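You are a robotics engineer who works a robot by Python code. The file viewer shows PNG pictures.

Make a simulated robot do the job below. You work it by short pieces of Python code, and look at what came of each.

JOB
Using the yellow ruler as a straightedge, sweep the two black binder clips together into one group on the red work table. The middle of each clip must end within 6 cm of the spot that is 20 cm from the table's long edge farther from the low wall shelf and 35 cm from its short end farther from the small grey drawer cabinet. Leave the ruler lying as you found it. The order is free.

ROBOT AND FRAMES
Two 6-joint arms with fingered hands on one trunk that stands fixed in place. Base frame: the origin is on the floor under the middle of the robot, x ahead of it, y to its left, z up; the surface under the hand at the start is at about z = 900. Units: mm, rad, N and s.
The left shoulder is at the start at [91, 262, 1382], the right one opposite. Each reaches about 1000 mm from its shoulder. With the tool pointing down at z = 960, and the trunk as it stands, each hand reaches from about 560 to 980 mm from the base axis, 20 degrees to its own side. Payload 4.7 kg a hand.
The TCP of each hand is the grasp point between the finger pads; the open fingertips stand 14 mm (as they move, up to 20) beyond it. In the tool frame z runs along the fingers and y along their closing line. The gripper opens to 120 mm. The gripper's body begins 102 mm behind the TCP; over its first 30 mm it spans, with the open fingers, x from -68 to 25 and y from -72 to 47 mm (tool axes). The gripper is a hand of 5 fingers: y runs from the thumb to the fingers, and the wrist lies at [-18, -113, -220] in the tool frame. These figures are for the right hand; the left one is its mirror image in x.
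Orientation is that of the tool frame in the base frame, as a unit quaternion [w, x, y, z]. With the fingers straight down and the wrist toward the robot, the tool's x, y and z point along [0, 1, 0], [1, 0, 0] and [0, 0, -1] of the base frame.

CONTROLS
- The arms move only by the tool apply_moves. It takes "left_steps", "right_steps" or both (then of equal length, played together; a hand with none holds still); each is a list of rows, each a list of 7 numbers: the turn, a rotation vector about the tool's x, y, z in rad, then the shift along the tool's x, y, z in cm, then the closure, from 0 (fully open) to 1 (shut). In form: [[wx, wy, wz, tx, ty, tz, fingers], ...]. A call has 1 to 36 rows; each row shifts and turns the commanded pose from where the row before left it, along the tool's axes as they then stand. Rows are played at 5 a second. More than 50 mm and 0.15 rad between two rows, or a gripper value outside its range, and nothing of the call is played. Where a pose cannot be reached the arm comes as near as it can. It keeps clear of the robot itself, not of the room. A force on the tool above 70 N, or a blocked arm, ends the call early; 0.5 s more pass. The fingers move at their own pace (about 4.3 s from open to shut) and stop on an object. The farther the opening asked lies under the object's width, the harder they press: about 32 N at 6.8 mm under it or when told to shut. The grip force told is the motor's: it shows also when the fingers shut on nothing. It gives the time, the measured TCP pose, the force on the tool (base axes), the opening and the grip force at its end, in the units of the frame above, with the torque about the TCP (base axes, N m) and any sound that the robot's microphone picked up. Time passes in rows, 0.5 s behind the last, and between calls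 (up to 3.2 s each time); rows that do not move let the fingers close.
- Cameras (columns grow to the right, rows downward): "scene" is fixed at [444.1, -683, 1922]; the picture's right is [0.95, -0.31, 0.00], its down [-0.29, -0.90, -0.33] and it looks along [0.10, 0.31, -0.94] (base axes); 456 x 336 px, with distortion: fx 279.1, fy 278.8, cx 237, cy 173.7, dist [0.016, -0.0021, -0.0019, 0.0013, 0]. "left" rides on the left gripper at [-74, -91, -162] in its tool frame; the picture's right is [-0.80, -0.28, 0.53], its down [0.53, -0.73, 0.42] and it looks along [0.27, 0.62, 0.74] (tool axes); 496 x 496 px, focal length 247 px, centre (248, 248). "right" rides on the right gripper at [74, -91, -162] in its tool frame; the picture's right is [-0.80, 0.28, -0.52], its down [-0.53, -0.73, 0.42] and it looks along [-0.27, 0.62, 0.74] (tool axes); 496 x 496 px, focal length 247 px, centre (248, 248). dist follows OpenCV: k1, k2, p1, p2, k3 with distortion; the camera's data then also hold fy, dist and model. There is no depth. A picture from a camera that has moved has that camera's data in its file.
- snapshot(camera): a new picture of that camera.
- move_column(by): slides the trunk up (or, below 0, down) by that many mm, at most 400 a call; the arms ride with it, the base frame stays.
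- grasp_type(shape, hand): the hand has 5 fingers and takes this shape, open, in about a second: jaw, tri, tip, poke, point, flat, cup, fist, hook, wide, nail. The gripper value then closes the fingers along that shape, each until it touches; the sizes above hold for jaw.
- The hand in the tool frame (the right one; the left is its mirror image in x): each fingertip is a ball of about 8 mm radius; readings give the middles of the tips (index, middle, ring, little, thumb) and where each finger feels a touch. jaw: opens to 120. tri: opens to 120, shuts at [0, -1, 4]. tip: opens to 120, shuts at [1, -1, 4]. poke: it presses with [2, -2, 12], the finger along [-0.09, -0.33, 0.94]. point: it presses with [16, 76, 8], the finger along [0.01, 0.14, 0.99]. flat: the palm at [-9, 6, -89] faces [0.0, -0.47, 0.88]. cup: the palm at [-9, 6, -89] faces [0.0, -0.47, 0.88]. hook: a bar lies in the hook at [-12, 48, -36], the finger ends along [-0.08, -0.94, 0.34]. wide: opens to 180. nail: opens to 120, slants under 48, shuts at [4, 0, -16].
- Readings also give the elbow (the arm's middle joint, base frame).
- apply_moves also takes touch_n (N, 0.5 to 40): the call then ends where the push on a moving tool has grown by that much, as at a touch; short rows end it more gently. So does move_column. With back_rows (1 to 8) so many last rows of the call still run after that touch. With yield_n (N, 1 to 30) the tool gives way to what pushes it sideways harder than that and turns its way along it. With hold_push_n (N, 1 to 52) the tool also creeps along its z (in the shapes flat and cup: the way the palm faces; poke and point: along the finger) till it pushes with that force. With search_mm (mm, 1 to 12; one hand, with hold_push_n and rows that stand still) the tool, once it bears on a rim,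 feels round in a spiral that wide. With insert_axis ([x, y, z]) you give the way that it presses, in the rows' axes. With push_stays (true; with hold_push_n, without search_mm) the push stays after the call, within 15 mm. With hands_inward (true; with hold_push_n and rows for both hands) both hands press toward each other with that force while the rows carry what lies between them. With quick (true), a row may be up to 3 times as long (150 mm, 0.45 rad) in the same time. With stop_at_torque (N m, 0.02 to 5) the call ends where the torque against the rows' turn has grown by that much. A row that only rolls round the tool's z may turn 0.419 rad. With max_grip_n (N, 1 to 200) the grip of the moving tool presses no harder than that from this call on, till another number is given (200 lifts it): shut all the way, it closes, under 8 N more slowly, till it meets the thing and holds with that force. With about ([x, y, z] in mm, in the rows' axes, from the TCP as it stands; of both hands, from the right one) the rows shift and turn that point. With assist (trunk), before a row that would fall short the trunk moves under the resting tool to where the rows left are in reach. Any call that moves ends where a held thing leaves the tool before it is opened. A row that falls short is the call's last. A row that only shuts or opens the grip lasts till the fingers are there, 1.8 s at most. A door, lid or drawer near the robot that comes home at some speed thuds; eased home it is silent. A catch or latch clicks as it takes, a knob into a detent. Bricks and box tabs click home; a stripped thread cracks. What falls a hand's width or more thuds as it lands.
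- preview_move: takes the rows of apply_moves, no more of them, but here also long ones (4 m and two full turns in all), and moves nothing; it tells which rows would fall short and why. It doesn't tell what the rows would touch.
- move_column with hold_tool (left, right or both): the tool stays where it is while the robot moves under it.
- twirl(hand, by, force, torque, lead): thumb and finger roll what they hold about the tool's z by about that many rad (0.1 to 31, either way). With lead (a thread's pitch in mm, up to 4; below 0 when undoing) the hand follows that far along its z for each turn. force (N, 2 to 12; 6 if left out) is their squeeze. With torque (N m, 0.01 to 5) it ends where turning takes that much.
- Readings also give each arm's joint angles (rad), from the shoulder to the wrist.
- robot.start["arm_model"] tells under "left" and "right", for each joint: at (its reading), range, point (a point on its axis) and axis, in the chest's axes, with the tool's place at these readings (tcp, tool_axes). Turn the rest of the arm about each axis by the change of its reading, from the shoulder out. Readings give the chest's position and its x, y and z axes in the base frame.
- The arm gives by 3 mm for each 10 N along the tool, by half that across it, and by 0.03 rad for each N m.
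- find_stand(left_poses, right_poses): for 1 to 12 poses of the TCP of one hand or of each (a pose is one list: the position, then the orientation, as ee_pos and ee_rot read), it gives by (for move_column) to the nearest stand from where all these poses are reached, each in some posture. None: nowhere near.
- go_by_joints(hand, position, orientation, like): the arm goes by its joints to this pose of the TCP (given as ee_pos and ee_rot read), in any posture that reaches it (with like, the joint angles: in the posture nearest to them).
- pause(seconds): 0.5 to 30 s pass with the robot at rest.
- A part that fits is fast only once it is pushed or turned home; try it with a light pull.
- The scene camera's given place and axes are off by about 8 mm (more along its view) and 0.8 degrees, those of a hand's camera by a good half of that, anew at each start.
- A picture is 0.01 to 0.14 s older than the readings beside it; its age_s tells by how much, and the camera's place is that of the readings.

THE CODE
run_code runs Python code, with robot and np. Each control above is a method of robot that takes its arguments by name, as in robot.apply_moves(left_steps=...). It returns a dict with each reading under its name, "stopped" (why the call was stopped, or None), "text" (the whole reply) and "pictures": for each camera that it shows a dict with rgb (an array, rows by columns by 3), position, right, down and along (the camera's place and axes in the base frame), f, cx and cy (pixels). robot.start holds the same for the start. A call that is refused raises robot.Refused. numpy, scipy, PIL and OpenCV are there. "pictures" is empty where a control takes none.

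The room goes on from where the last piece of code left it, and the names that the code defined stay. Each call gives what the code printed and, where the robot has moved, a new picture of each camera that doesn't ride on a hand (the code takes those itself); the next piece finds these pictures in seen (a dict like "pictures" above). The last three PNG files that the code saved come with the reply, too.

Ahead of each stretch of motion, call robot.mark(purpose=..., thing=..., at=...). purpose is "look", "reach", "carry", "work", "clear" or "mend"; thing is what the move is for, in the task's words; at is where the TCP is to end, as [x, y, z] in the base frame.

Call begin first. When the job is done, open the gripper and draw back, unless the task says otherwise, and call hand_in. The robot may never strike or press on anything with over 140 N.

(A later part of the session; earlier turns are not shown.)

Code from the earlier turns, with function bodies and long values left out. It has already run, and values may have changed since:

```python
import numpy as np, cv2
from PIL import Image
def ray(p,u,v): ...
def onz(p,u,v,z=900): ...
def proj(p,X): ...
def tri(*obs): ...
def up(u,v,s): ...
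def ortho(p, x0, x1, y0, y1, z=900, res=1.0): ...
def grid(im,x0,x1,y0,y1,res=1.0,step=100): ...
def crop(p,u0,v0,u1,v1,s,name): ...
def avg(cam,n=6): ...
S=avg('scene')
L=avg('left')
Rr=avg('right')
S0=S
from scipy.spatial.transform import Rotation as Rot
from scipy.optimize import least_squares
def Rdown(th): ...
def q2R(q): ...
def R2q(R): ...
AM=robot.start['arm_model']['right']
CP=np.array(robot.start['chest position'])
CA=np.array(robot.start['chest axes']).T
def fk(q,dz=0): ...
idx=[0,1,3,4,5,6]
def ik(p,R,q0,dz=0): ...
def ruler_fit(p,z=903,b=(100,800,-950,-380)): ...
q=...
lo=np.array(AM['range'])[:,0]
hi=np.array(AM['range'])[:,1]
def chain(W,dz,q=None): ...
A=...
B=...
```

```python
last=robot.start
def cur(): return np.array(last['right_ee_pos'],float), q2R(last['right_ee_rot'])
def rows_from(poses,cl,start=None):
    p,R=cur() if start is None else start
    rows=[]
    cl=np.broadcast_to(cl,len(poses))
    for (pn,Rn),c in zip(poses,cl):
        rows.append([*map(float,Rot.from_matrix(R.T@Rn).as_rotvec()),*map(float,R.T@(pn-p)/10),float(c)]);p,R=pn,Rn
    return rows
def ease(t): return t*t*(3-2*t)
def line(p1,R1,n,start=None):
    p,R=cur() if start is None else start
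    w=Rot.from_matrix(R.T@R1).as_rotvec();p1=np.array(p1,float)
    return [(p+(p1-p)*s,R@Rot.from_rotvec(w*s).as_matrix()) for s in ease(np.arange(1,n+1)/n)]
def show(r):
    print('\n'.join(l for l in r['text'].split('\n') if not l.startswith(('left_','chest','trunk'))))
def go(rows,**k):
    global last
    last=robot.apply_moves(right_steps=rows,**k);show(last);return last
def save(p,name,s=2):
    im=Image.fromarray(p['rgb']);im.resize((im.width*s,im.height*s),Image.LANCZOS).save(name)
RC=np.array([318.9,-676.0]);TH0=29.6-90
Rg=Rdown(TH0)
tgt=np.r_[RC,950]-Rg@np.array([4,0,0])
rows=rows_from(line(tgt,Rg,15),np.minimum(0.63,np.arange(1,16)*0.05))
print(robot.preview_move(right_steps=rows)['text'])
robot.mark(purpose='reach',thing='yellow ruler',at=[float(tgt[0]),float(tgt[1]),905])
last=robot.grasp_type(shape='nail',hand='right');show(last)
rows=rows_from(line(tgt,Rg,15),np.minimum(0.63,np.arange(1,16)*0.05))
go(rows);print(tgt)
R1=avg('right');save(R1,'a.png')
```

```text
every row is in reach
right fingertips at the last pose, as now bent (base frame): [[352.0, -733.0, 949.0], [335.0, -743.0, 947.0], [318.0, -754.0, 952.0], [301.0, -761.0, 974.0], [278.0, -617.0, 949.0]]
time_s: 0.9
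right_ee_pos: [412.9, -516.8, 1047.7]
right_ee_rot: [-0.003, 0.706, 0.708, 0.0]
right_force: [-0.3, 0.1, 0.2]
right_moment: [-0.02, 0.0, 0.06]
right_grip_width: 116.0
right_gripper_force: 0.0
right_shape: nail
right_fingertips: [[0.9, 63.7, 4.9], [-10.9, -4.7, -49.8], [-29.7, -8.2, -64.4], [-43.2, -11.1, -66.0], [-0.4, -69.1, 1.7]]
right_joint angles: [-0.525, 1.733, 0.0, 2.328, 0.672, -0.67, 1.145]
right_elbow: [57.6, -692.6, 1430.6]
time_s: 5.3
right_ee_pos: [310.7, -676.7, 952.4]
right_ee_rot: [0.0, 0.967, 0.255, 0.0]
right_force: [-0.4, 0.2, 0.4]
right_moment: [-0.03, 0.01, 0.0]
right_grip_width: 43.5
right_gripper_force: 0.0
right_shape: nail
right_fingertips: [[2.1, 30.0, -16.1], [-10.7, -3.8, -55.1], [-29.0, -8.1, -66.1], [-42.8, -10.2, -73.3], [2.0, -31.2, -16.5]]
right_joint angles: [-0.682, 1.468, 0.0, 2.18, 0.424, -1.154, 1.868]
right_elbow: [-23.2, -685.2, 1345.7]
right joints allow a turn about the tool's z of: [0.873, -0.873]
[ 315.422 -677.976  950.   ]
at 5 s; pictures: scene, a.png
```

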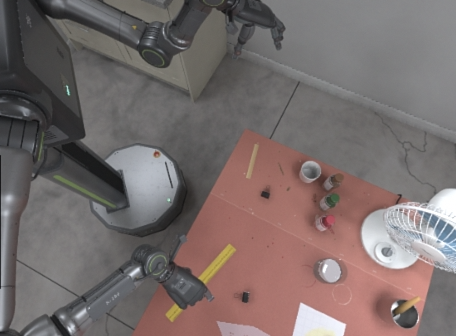

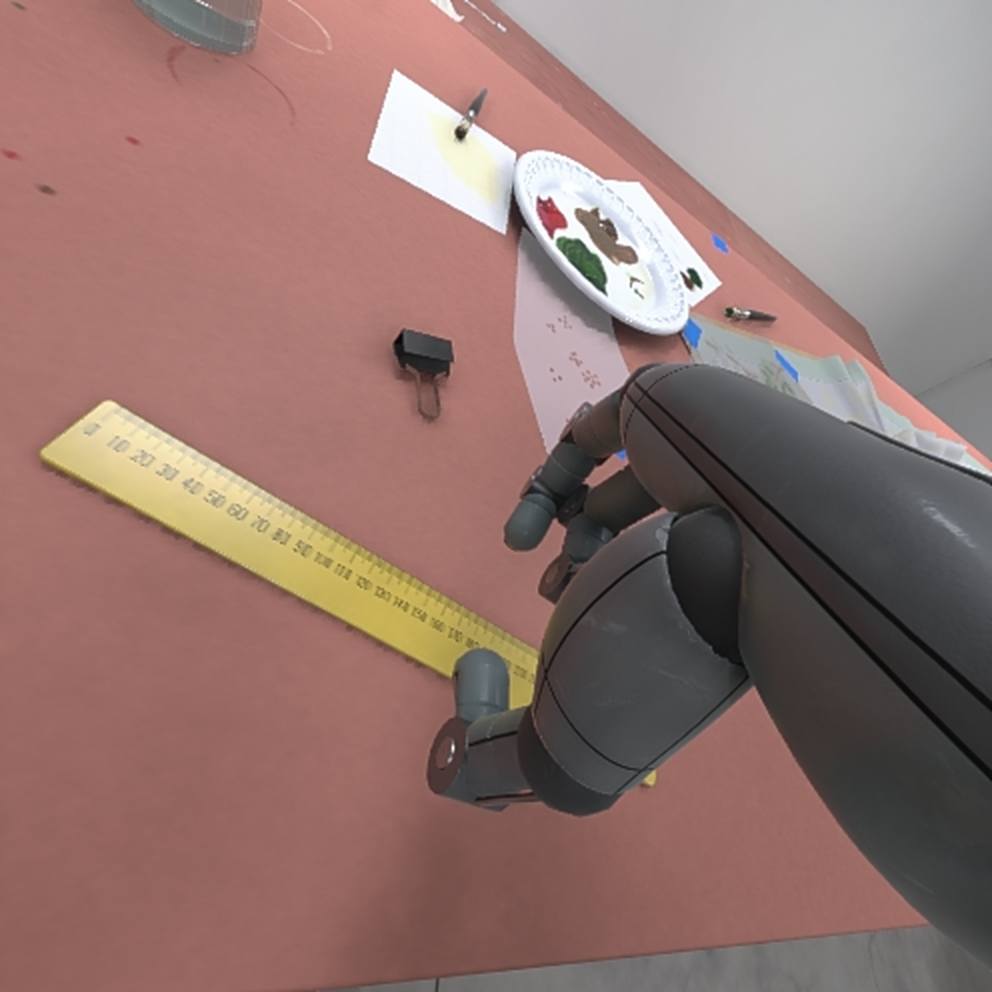

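```python
r=robot.snapshot(camera='right');print(r['text']);print({k:v for k,v in R1.items() if k!='rgb'})
print(last['chest position'],last['chest axes'])
b=(100,700,-1000,-450)
Image.fromarray(grid(ortho(R1,*b,z=902,res=.5),*b,res=.5,step=50)).save('a.png')
Image.fromarray(grid(ortho(Rr,*b,z=902,res=.5),*b,res=.5,step=50)).save('b.png')
crop(R1,10,150,280,370,5,'c.png')
for n,(u,v) in dict(far1=(497,0),far2=(865,327),far3=(890,375),far4=(980,460),e1=(380,990),e2=(920,926)).items(): print(n,onz(R1,*up(u,v,2)))
```

```text
taken
{'position': array([ 330.6, -560.3, 1113.1]), 'right': array([-0.563, -0.639,  0.524]), 'down': array([-0.823,  0.376, -0.426]), 'along': array([ 0.075, -0.671, -0.737]), 'f': 247.0, 'cx': 248.0, 'cy': 248.0, 'age_s': 0.029}
[4.5, -4.3, 1368.3] [[1.0, 0.0, -0.0029], [0.0, 1.0, 0.0032], [0.0029, -0.0032, 1.0]]
far1 [  952.887 -1284.854   900.   ]
far2 [  263.83 -1920.25   900.  ]
far3 [  160.9   -1822.132   900.   ]
far4 [ -128.751 -2024.968   900.   ]
e1 [ 228.806 -584.358  900.   ]
e2 [ -33.127 -849.198  900.   ]
at 5 s; pictures: a.png, b.png, c.png
```

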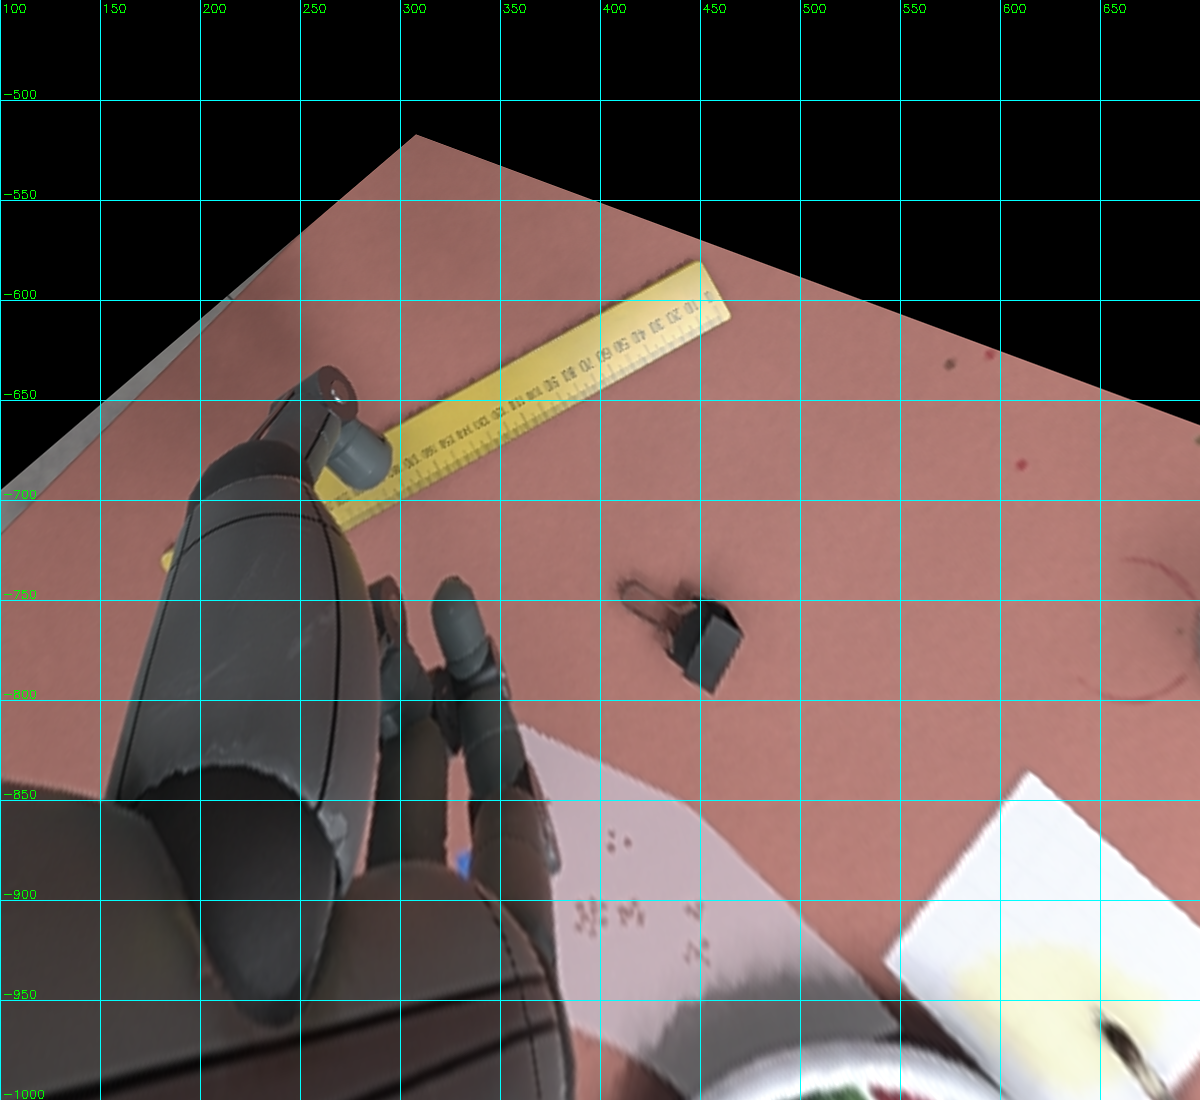

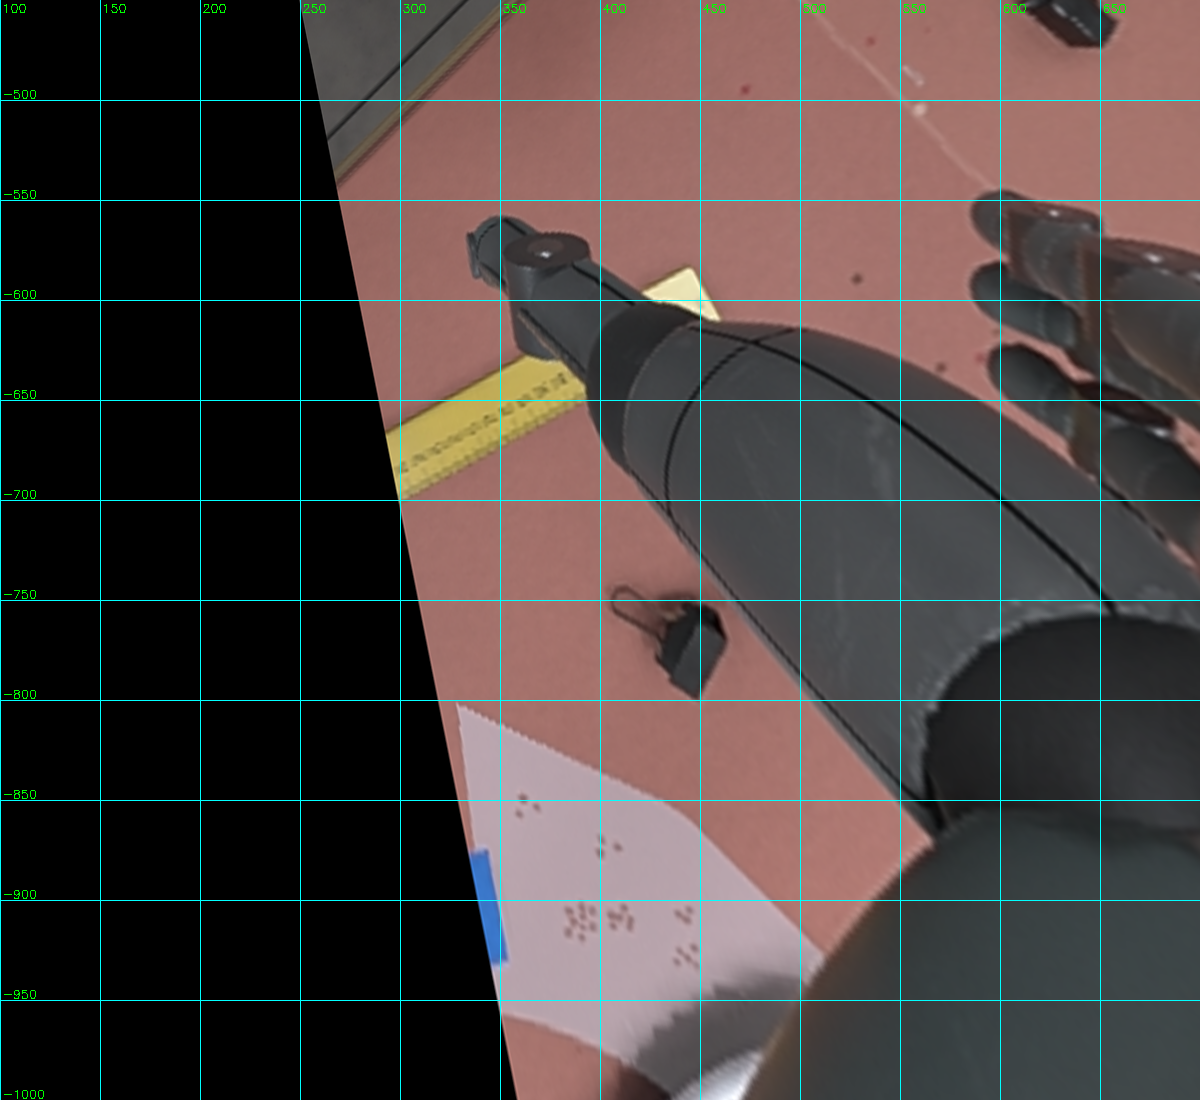

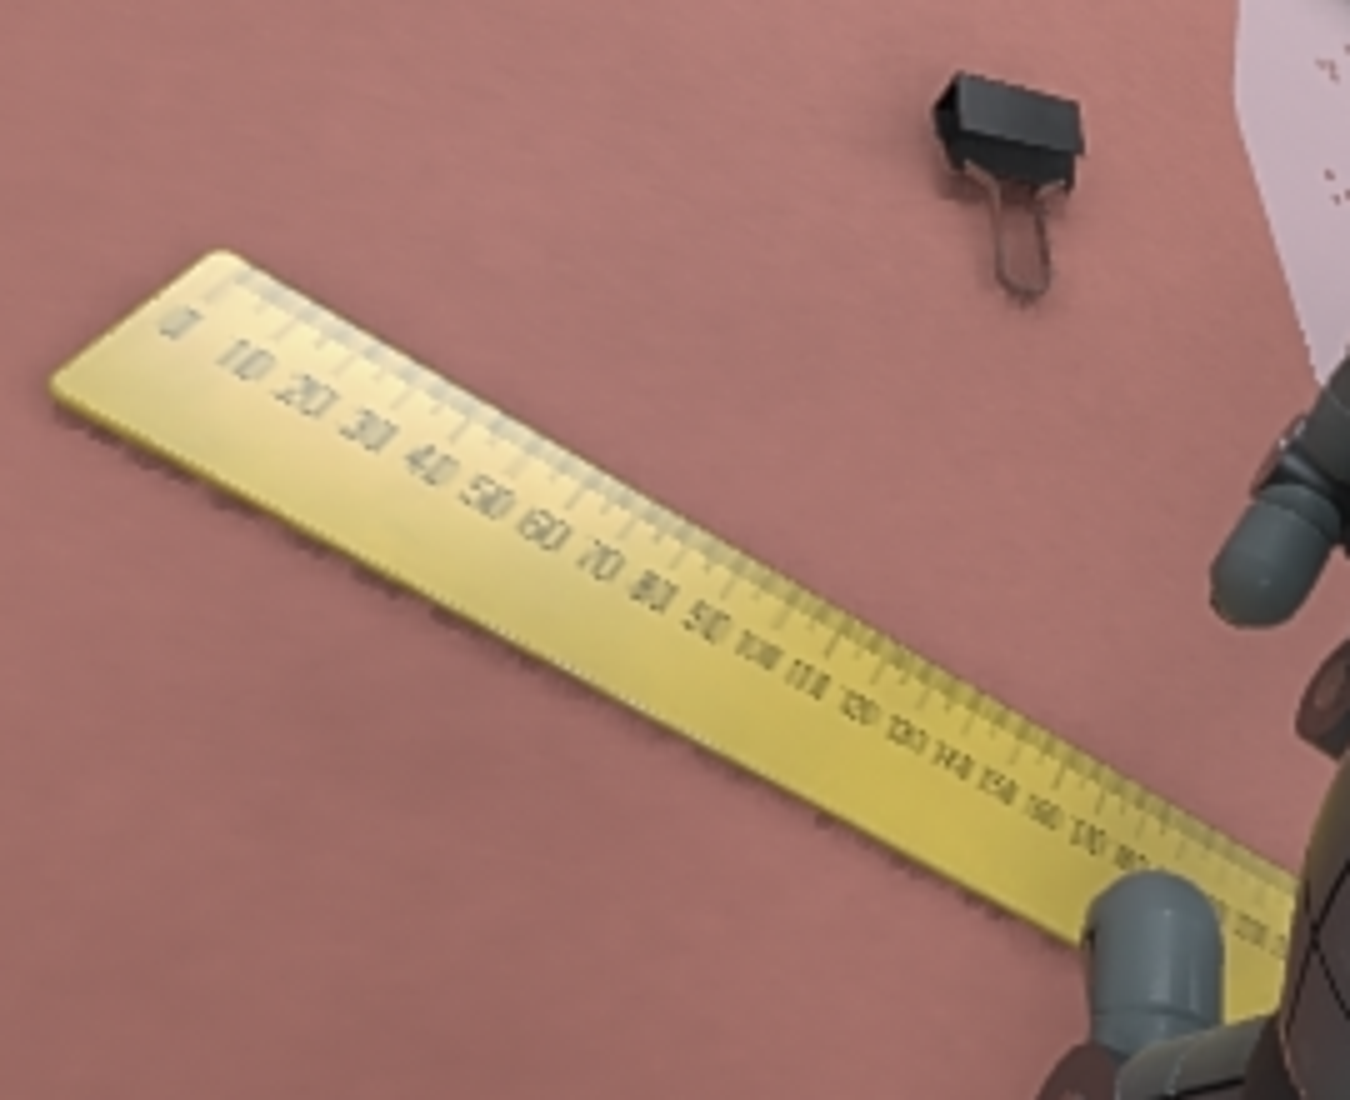

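```python
p1,Rt1=cur(); p0,Rt0=np.array(robot.start['right_ee_pos']),q2R(robot.start['right_ee_rot'])
ft1=np.array(last['right_fingertips'])
im=cv2.resize(R1['rgb'][230:400,190:330],None,fx=6,fy=6,interpolation=cv2.INTER_CUBIC)
for t in ft1[[0,4]]:
    X=p1+Rt1@t;uv=proj(R1,X)[0];rad=8*247/((X-R1['position'])@R1['along']);print(uv,rad)
    cv2.circle(im,(int((uv[0]-190+.5)*6),int((uv[1]-230+.5)*6)),int(rad*6),(0,255,0),1)
Image.fromarray(im).save('a.png')
def blob(p,u,v,r=4,sign=-1):
    g=p['rgb'].astype(float);u=int(round(u));v=int(round(v));u0=max(0,u-r)
    w=g[v-r:v+r+1,u0:u+r+1];bg=np.median(w.reshape(-1,3),0);d=np.linalg.norm(w-bg,axis=2);d=np.clip(d-.4*d.max(),0,None)
    ys,xs=np.mgrid[v-r:v+r+1,u0:u+r+1];return (xs*d).sum()/d.sum(),(ys*d).sum()/d.sum()
CAM={'S':S0,'0':Rr,'1':R1}
def B(c,u,v): return (c,blob(CAM[c],*up(u,v,3 if c=='S' else 2),r=2 if c=='S' else 5 if c=='1' else 3))
def C(c,u,v): return (c,up(u,v,3 if c=='S' else 2))
F=[(0,[C('0',568,552),B('1',46,189),B('S',804,740)]),
(0,[B('1',10,154),B('S',819,730)]),(0,[B('1',132,141),B('S',848,772)]),(0,[B('0',516,566),B('S',758,714)]),
(0,[C('1',394,69),C('S',903,907)]),(1,[C('0',648,813),C('1',430,418)]),
(2,[C('0',477,659),C('1',39,453),C('S',689,731)]),(1.5,[C('1',108,398),C('S',709,750)]),(2,[C('1',657,786),C('S',496,943)]),
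(0,[B('0',460,338),B('S',865,567)]),(0,[B('0',274,344),B('S',733,521)]),(0,[B('0',441,481),B('S',758,639)]),
(0,[C('0',92,138),C('S',737,387)]),(0,[C('0',219,204),C('S',769,433)]),(0,[C('0',308,357),C('S',745,535)]),(0,[C('0',692,973),C('S',649,963)])]
def adj(p,e):
    M=np.array([p['right'],p['down'],p['along']]).T;q=dict(p);q['position']=np.array(p['position'])+M@e[:3]
    M=M@Rot.from_rotvec(e[3:6]).as_matrix();q['right'],q['down'],q['along']=M.T;return q
TIPS=[]
def res(x):
    cs={k:adj(v,x[6:12] if k=='S' else x[:6]) for k,v in CAM.items()};zt=x[12]
    out=[x[:3]/3,x[3:6]/.006,x[6:9]/[6,6,10],x[9:12]/.01,[(zt-900)/4]]
    for i,(h,obs) in enumerate(F):
        X=np.r_[x[13+2*i:15+2*i],zt+h]
        for c,uv in obs: out.append((proj(cs[c],X)[0]-uv)/(0.4 if c=='S' else .7))
    for c,X,uv in TIPS: out.append((proj(cs[c],X)[0]-uv)/1.5)
    return np.concatenate(out)
x0=np.r_[np.zeros(12),900,np.concatenate([onz(CAM[o[0][0]],*o[0][1])[:2] for h,o in F])]
s=least_squares(res,x0,x_scale='jac');X=s.x;print(X[:13],np.round(s.fun,1))
print(X[13:].reshape(-1,2))
print(ruler_fit(adj(S0,X[6:12]),z=X[12]+2))
```

```text
[268.119 261.645] 9.814619044838139
[247.499 332.6  ] 12.11806344911049
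[ 16.24  -10.299  18.362  -0.074  -0.053  -0.024 -19.23  -21.42   50.097
  -0.04    0.001  -0.015 905.705] [  5.4  -3.4   6.1 -12.3  -8.8  -3.9  -3.2  -3.6   5.   -4.    0.1  -1.5
   1.4   4.1   2.   -1.2  -1.7  -4.1  -0.3   0.3  -2.4  -4.4   0.8   1.3
  -5.6  -8.3   0.4   1.8   0.5  -0.9  -2.  -11.6  19.8  15.9   4.7  -7.5
  -1.1   4.6  -3.1   1.7   1.3  -0.1   0.7   1.8  -2.4   0.6   0.2   0.7
  -1.9   3.9  -1.1   0.7  -4.8   3.8  -5.1  -5.    1.9   0.1   0.7   0.3
  -1.    1.2   0.4  -0.7  -1.6  -0.6  -0.8   0.9   2.   -1.1  -1.4   0.9
   3.1   0.1   0.3   0.   -0.5  -1.1  -0.1   0.3   1. ]
[[ 546.683 -635.352]
 [ 565.036 -631.591]
 [ 576.756 -681.53 ]
 [ 510.559 -592.6  ]
 [ 614.615 -843.852]
 [ 395.979 -740.798]
 [ 434.675 -588.78 ]
 [ 448.587 -615.354]
 [ 177.25  -733.74 ]
 [ 678.697 -470.51 ]
 [ 556.185 -367.535]
 [ 537.53  -512.454]
 [ 613.099 -202.487]
 [ 631.949 -276.302]
 [ 562.856 -388.805]
 [ 323.429 -806.108]]
(array([ 310.209, -677.567]), np.float64(30.297851614643452), array([295.163,  31.218]))
at 5 s; pictures: a.png
```

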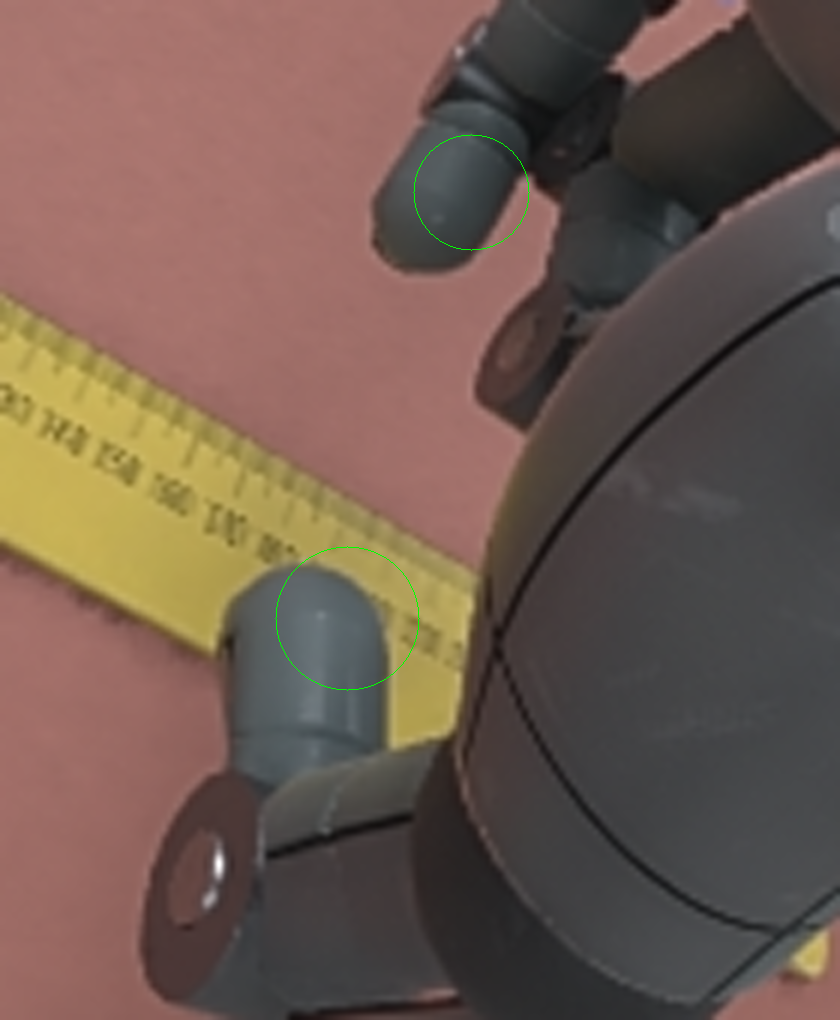

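```python
uv=proj(Rr,[570,-634,902])[0];print(uv*2,onz(Rr,*up(516,566,2)))
F[0]=(0,[('0',blob(Rr,*uv,r=2)),B('1',46,189),B('S',804,740)])
TIPS=[('1',p1+Rt1@ft1[0],(260.8,265.8)),('1',p1+Rt1@ft1[4],(240,336.2))]
s=least_squares(res,x0,x_scale='jac',loss='soft_l1',f_scale=2);X=s.x;print(X[:13],np.round(s.fun,1))
print(X[13:].reshape(-1,2))
print(ruler_fit(adj(S0,X[6:12]),z=X[12]+2))
b=(150,500,-820,-550)
Image.fromarray(grid(ortho(adj(R1,X[:6]),*b,z=X[12]+2,res=.3333),*b,res=.3333,step=50)).save('a.png')
```

```text
[567.639 551.506] [ 529.83  -590.986  900.   ]
[  6.039  -3.315   3.252  -0.006  -0.006  -0.003  -1.227  -1.237   0.415
   0.002   0.004   0.007 904.308] [  2.   -1.1   1.1  -1.   -1.1  -0.5  -0.2  -0.2   0.    0.2   0.4   0.7
   1.1  -0.6  -1.2   0.4   0.   -0.3   0.    0.1  -0.3  -0.5  -0.1   0.1
  -0.5  -0.7   0.    0.2   0.   -0.1  -0.2 -16.7  60.3   1.4   1.9  -2.6
  -0.9   2.1  -0.3   0.5   0.9  -0.3  -0.3  -0.3  -0.2   0.1  -0.1  -0.1
  -0.2   0.2   0.1   0.4  -0.1   0.5  -0.8  -0.6   0.3   0.3   0.2  -0.2
  -0.5   0.1   0.1  -0.   -0.3   0.3  -0.1  -0.5  -0.1  -0.9   0.3   1.4
   0.5   0.    0.1  -0.   -0.1   0.4   0.4   0.5  -0.6   1.1  -0.8  -0.3
   1. ]
[[ 572.022 -636.778]
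 [ 592.146 -631.779]
 [ 607.532 -686.423]
 [ 530.639 -591.818]
 [ 615.156 -843.239]
 [ 408.578 -749.118]
 [ 447.36  -585.428]
 [ 463.223 -613.443]
 [ 179.209 -733.978]
 [ 718.052 -463.516]
 [ 583.587 -352.035]
 [ 561.23  -507.466]
 [ 649.233 -170.275]
 [ 669.909 -250.911]
 [ 590.82  -374.936]
 [ 331.933 -804.97 ]]
(array([ 320.356, -673.065]), np.float64(29.146732885449804), array([306.381,  32.55 ]))
at 5 s; pictures: a.png
```

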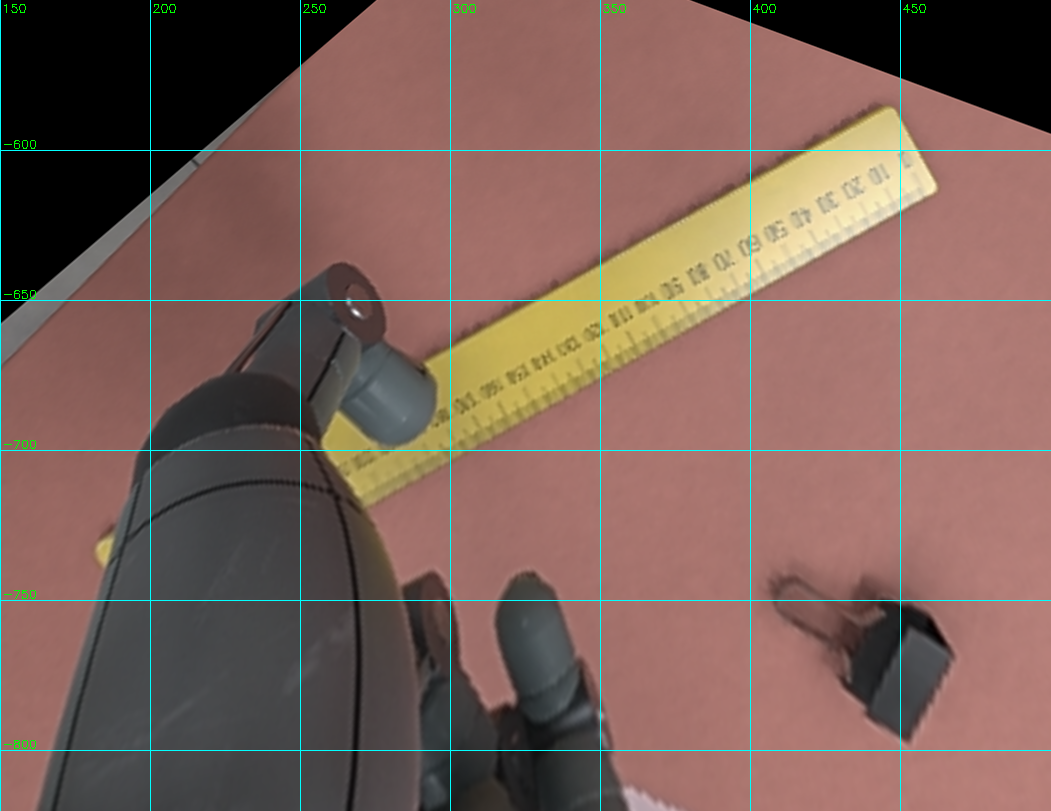

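```python
F[4]=(0,[C('1',368,158),C('S',903,907)])
s=least_squares(res,x0,x_scale='jac',loss='soft_l1',f_scale=2);X=s.x;print(X[:13],np.abs(s.fun).max())
EH=X[:6].copy();ES=X[6:12].copy();ZT=X[12]
rc,ra,rs=ruler_fit(adj(S0,ES),z=ZT+2);print(rc,ra,rs, X[13:].reshape(-1,2)[6:9])
RC=(rc+(X[13:].reshape(-1,2)[7]+X[13:].reshape(-1,2)[8])/2)/2;TH0=ra-90;Rg=Rdown(TH0);print(RC)
tgt=np.r_[RC,902]-Rg@np.array([2.3,-0.6,0])
go(rows_from(line(tgt,Rg,7),0.63));print(tgt)
R2=avg('right');save(R2,'a.png')
```

```text
[  5.147  -2.52    1.872   0.001  -0.002   0.      0.351   0.85   -5.258
   0.006   0.005   0.01  903.993] 1.8683710182071829
[ 321.525 -672.807] 28.98710370757439 [307.678  32.709] [[ 448.782 -585.431]
 [ 464.85  -613.659]
 [ 179.195 -734.091]]
[ 321.774 -673.341]
time_s: 7.2
right_ee_pos: [323.5, -675.8, 902.4]
right_ee_rot: [0.002, 0.968, 0.25, 0.002]
right_force: [0.0, -0.4, -0.2]
right_moment: [-0.04, 0.02, 0.03]
right_grip_width: 43.5
right_gripper_force: 0.0
right_shape: nail
right_fingertips: [[2.1, 30.0, -16.1], [-10.7, -3.8, -55.1], [-29.0, -8.1, -66.1], [-42.8, -10.2, -73.3], [2.5, -32.4, -15.8]]
right_joint angles: [-0.548, 1.201, 0.0, 2.093, 0.349, -1.232, 1.63]
right_elbow: [-52.7, -655.2, 1239.1]
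right joints allow a turn about the tool's z of: [0.873, -0.873]
[ 320.053 -674.981  902.   ]
at 7 s; pictures: scene, a.png
```

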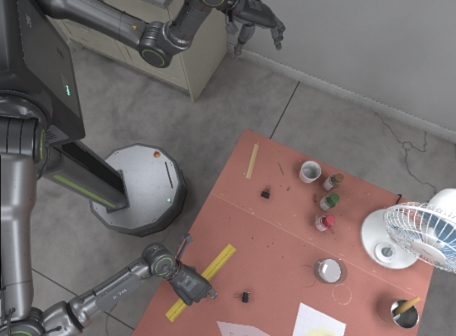

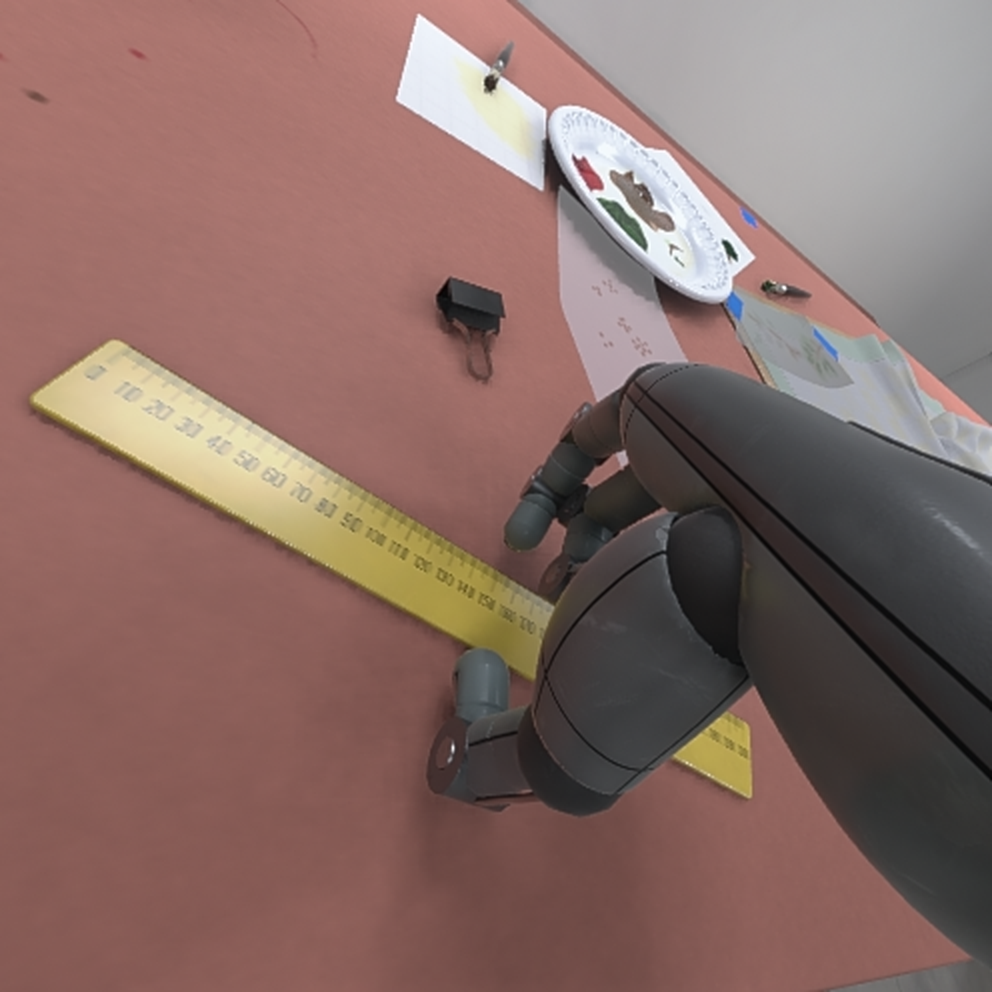

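```python
p2,Rt2=cur();A2=adj(R2,EH)
for z in (902,904,906):
    cs=np.array([onz(A2,*up(u,v,2),z) for u,v in [(27,401),(114,337),(750,722),(753,799)]])
    print(z,cs[:,:2].round(1).tolist(),'mid',cs.mean(0),'tool',Rt2.T@(cs.mean(0)-p2),np.linalg.norm(cs[0]-cs[3]),np.linalg.norm(cs[1]-cs[2]))
print(tri((adj(R1,EH),*up(368,158,2)),(A2,*up(397,100,2))),tri((adj(R1,EH),*up(46,189,2)),(A2,*up(36,96,2))))
crop(R2,180,220,320,400,6,'a.png')
```

```text
902 [[450.7, -587.0], [468.0, -616.5], [192.3, -770.8], [175.5, -740.2]] mid [ 321.615 -678.635  902.   ] tool [-3.023  1.566  0.399] 314.98506069850606 315.9274768246199
904 [[449.4, -586.7], [466.4, -615.9], [194.1, -768.3], [177.5, -738.1]] mid [ 321.838 -677.27   904.   ] tool [-2.162  0.489 -1.604] 311.16486685918164 312.09585319789204
906 [[448.0, -586.5], [464.8, -615.3], [195.9, -765.9], [179.5, -736.0]] mid [ 322.06  -675.905  906.   ] tool [-1.3   -0.588 -3.607] 307.3446730198574 308.2642295711643
(array([ 606.182, -834.216,  910.701]), [np.float64(0.7), np.float64(0.7)]) (array([ 570.281, -636.673,  908.106]), [np.float64(0.8), np.float64(0.8)])
at 7 s; pictures: a.png
```

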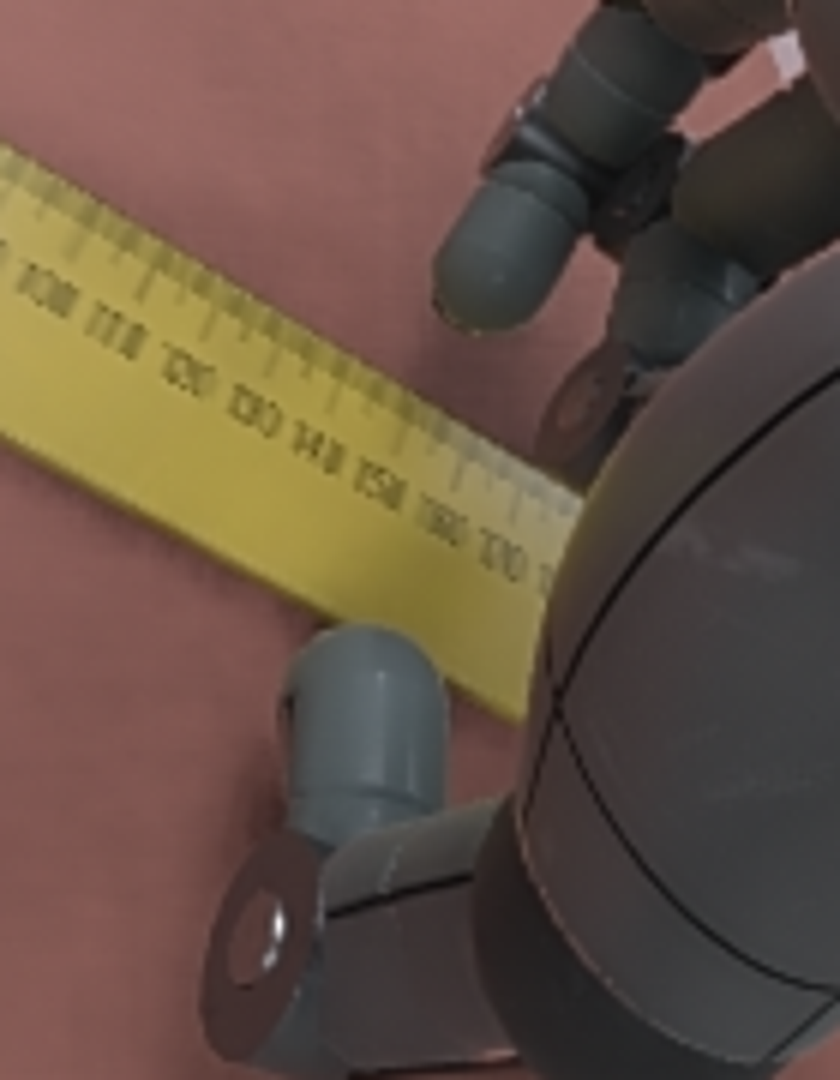

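```python
rows=[[0,0,0,-.2,.03,0,.63],[0,0,0,-.15,.02,0,.63]]+[[0,0,0,0,0,0,.63]]*4
go(rows,hold_push_n=3)
R3=avg('right',3);save(R3,'a.png')
```

```text
time_s: 8.8
right_ee_pos: [318.9, -677.1, 898.4]
right_ee_rot: [0.001, 0.968, 0.249, 0.002]
right_force: [-0.1, 0.4, -0.1]
right_mean force: [-0.04, 0.13, 0.19]
right_moment: [0.03, -0.02, -0.03]
right_grip_width: 43.5
right_gripper_force: 0.1
right_shape: nail
right_fingertips: [[2.1, 30.0, -16.1], [-10.7, -3.8, -55.1], [-29.0, -8.1, -66.1], [-42.8, -10.2, -73.3], [2.5, -32.4, -15.8]]
right_joint angles: [-0.552, 1.187, 0.0, 2.084, 0.339, -1.222, 1.623]
right_elbow: [-55.2, -656.9, 1232.5]
right joints allow a turn about the tool's z of: [0.873, -0.873]
at 9 s; pictures: scene, a.png
```

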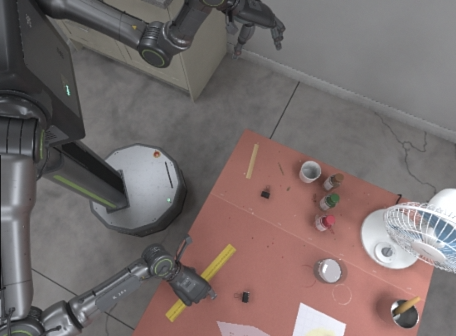

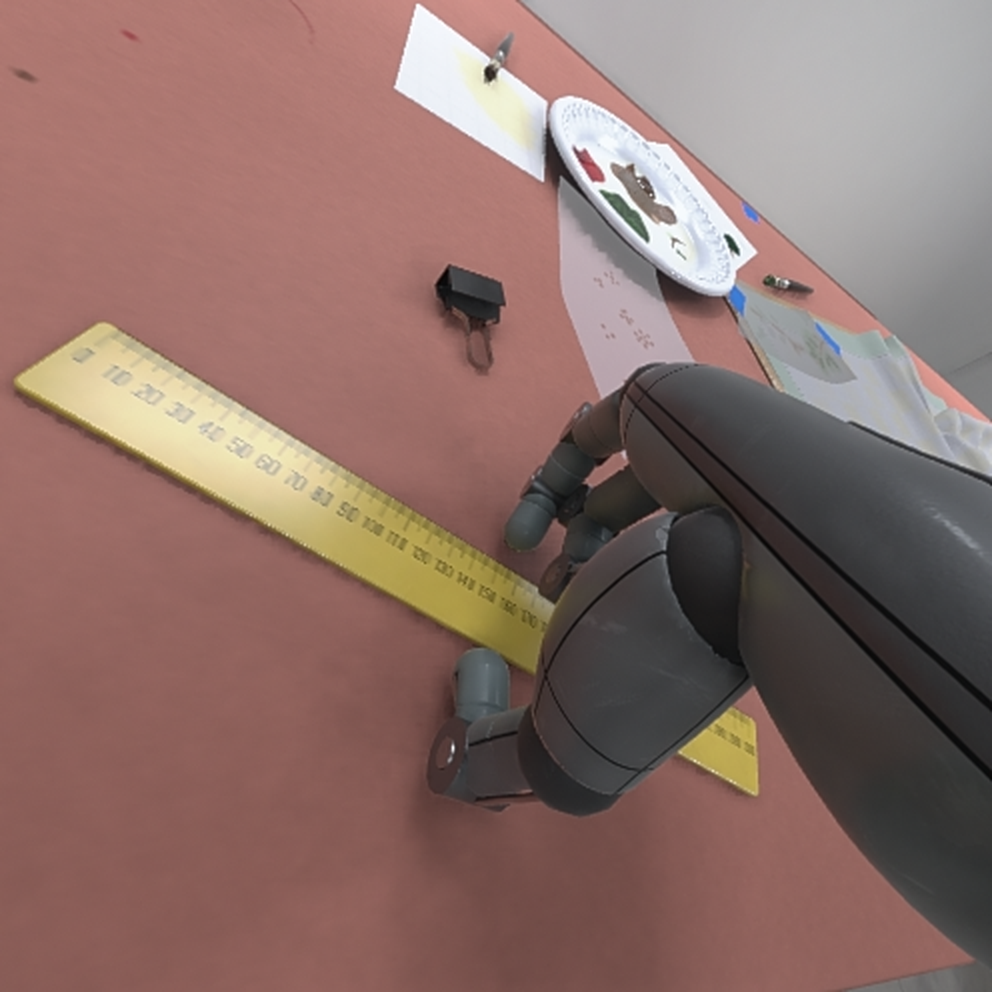

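```python
go([[0,0,0,0,0,0,.63]]*8,hold_push_n=3)
```

```text
time_s: 10.9
right_ee_pos: [318.6, -677.4, 893.2]
right_ee_rot: [0.002, 0.968, 0.249, 0.003]
right_force: [-0.6, -0.1, 1.5]
right_mean force: [-0.24, -0.34, 1.21]
right_moment: [-0.04, -0.09, 0.02]
right_grip_width: 44.3
right_gripper_force: 0.1
right_shape: nail
right_fingertips: [[2.1, 30.0, -16.1], [-10.7, -3.8, -55.1], [-29.0, -8.1, -66.1], [-42.8, -10.2, -73.3], [2.5, -32.4, -15.8]]
right_touch: [[5.8, 26.4, -5.9], -, -, -, -]
right_joint angles: [-0.545, 1.169, 0.0, 2.073, 0.328, -1.222, 1.609]
right_elbow: [-57.5, -650.5, 1228.7]
right joints allow a turn about the tool's z of: [1.047, -0.873]
at 11 s; pictures: scene
```

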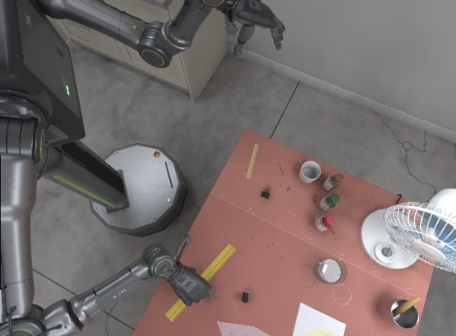

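```python
go([[0,0,0,0,0,0,.63]]*3+[[0,0,0,0,0,0,1.0]]*3,hold_push_n=3,max_grip_n=5)
R4=avg('right',3);save(R4,'a.png');crop(R4,180,220,320,400,6,'b.png')
```

```text
time_s: 13.4
right_ee_pos: [318.9, -677.7, 893.5]
right_ee_rot: [0.002, 0.968, 0.249, 0.003]
right_force: [0.0, -1.0, 4.0]
right_mean force: [0.18, -0.62, 3.23]
right_moment: [-0.02, -0.03, -0.04]
right_grip_width: 27.1
right_gripper_force: 5.5
right_shape: nail
right_fingertips: [[3.6, 22.5, -15.5], [-9.9, -4.0, -65.8], [-29.0, -8.8, -72.7], [-43.0, -8.9, -81.3], [2.5, -24.8, -15.8]]
right_touch: [[1.0, 16.5, -7.0], -, -, -, [-2.7, -18.0, -6.9]]
right_joint angles: [-0.545, 1.171, 0.0, 2.073, 0.332, -1.22, 1.609]
right_elbow: [-56.0, -653.7, 1229.1]
right joints allow a turn about the tool's z of: [1.047, -0.873]
at 13 s; pictures: scene, a.png, b.png
```

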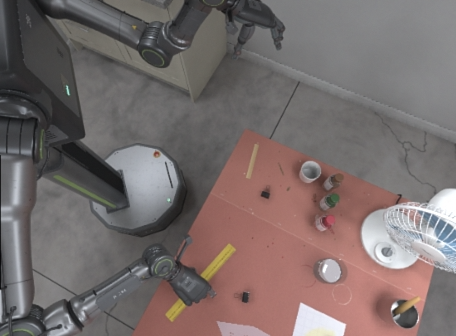

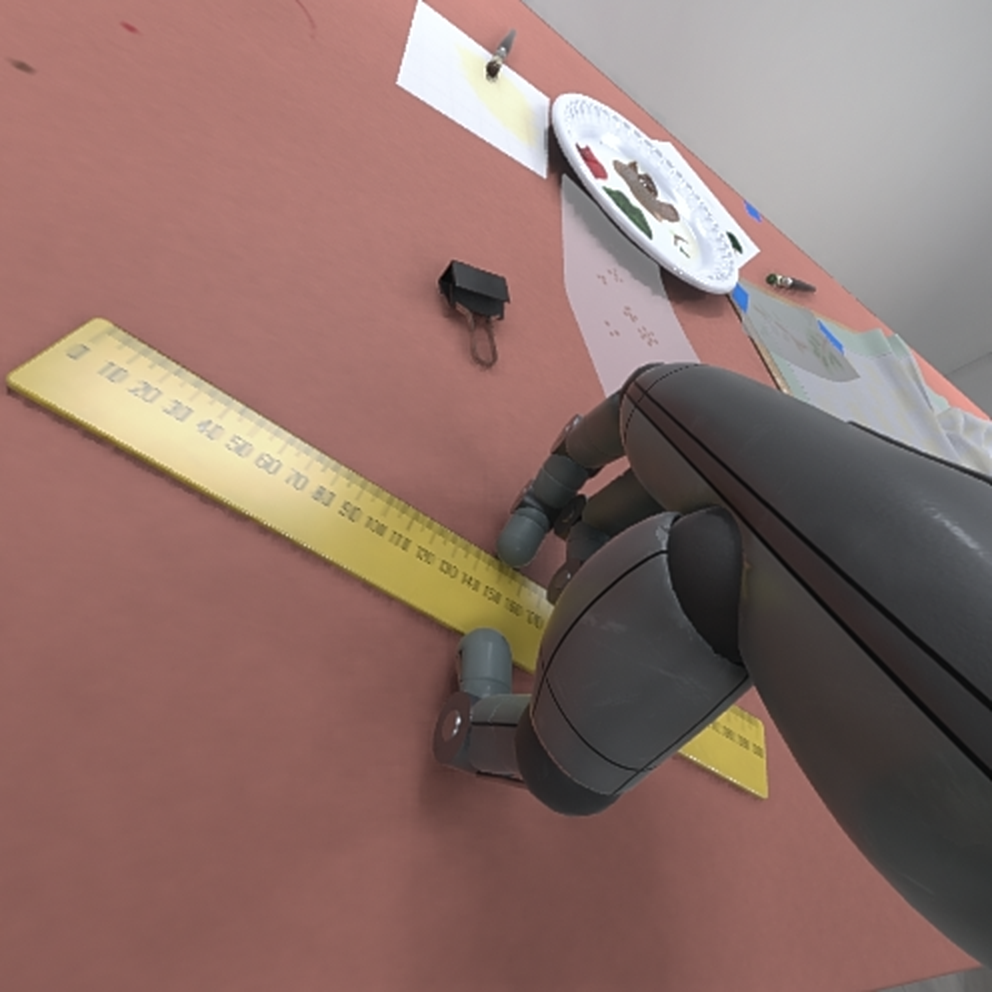

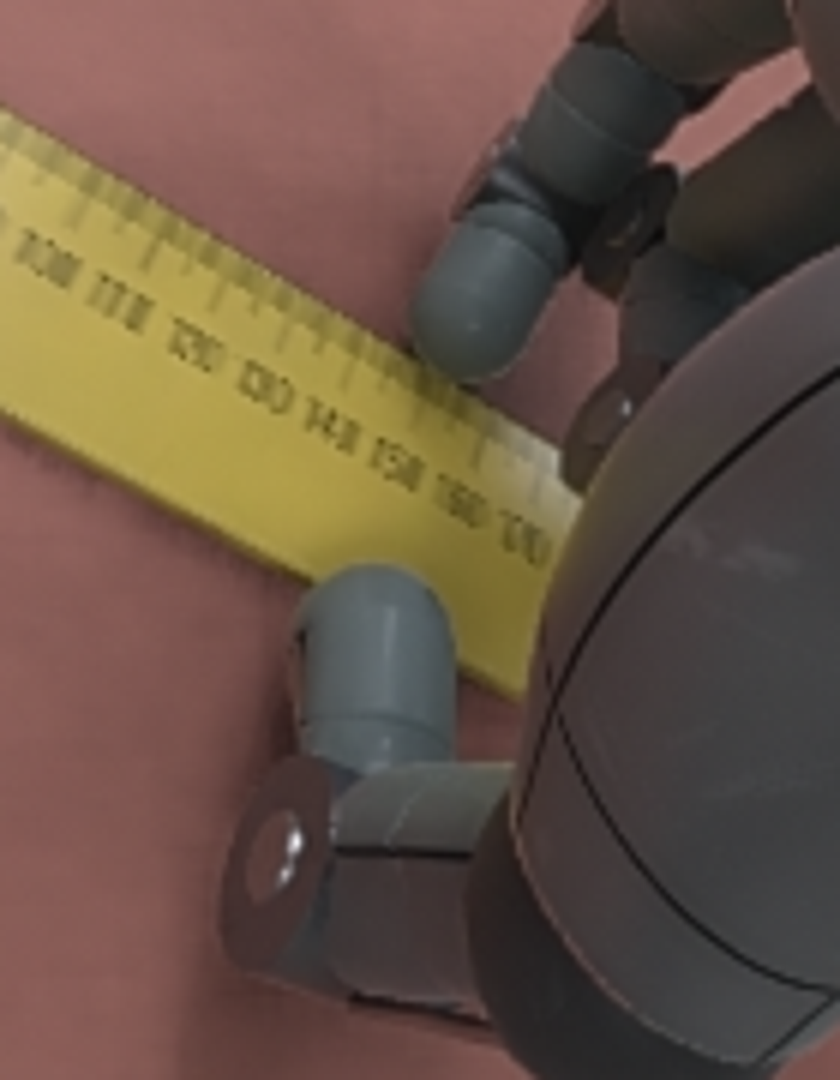

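```python
PG,RG=cur()
robot.mark(purpose='carry',thing='yellow ruler',at=[330,-775,896])
go([[0,0,0,0,0,-.8,1.0]]*5)
R5=avg('right',3);save(R5,'a.png')
Image.fromarray(cv2.resize(((R5['rgb'].astype(int)+R4['rgb'])//2).astype(np.uint8),None,fx=2,fy=2,interpolation=cv2.INTER_CUBIC)).save('b.png')
```

```text
time_s: 14.9
right_ee_pos: [318.8, -676.8, 932.8]
right_ee_rot: [0.001, 0.968, 0.249, 0.002]
right_force: [0.4, -0.3, 0.2]
right_moment: [0.01, 0.01, 0.01]
right_grip_width: 26.2
right_gripper_force: 5.2
right_shape: nail
right_fingertips: [[3.1, 21.9, -14.1], [-9.7, -3.4, -68.6], [-29.2, -7.0, -75.6], [-43.9, -7.7, -81.8], [2.5, -24.8, -15.8]]
right_touch: [[-1.6, 16.5, -7.1], -, -, -, [-1.3, -18.7, -7.2]]
right_joint angles: [-0.604, 1.337, 0.0, 2.143, 0.401, -1.208, 1.747]
right_elbow: [-37.3, -676.3, 1292.2]
right joints allow a turn about the tool's z of: [0.873, -0.873]
at 15 s; pictures: scene, a.png, b.png
```

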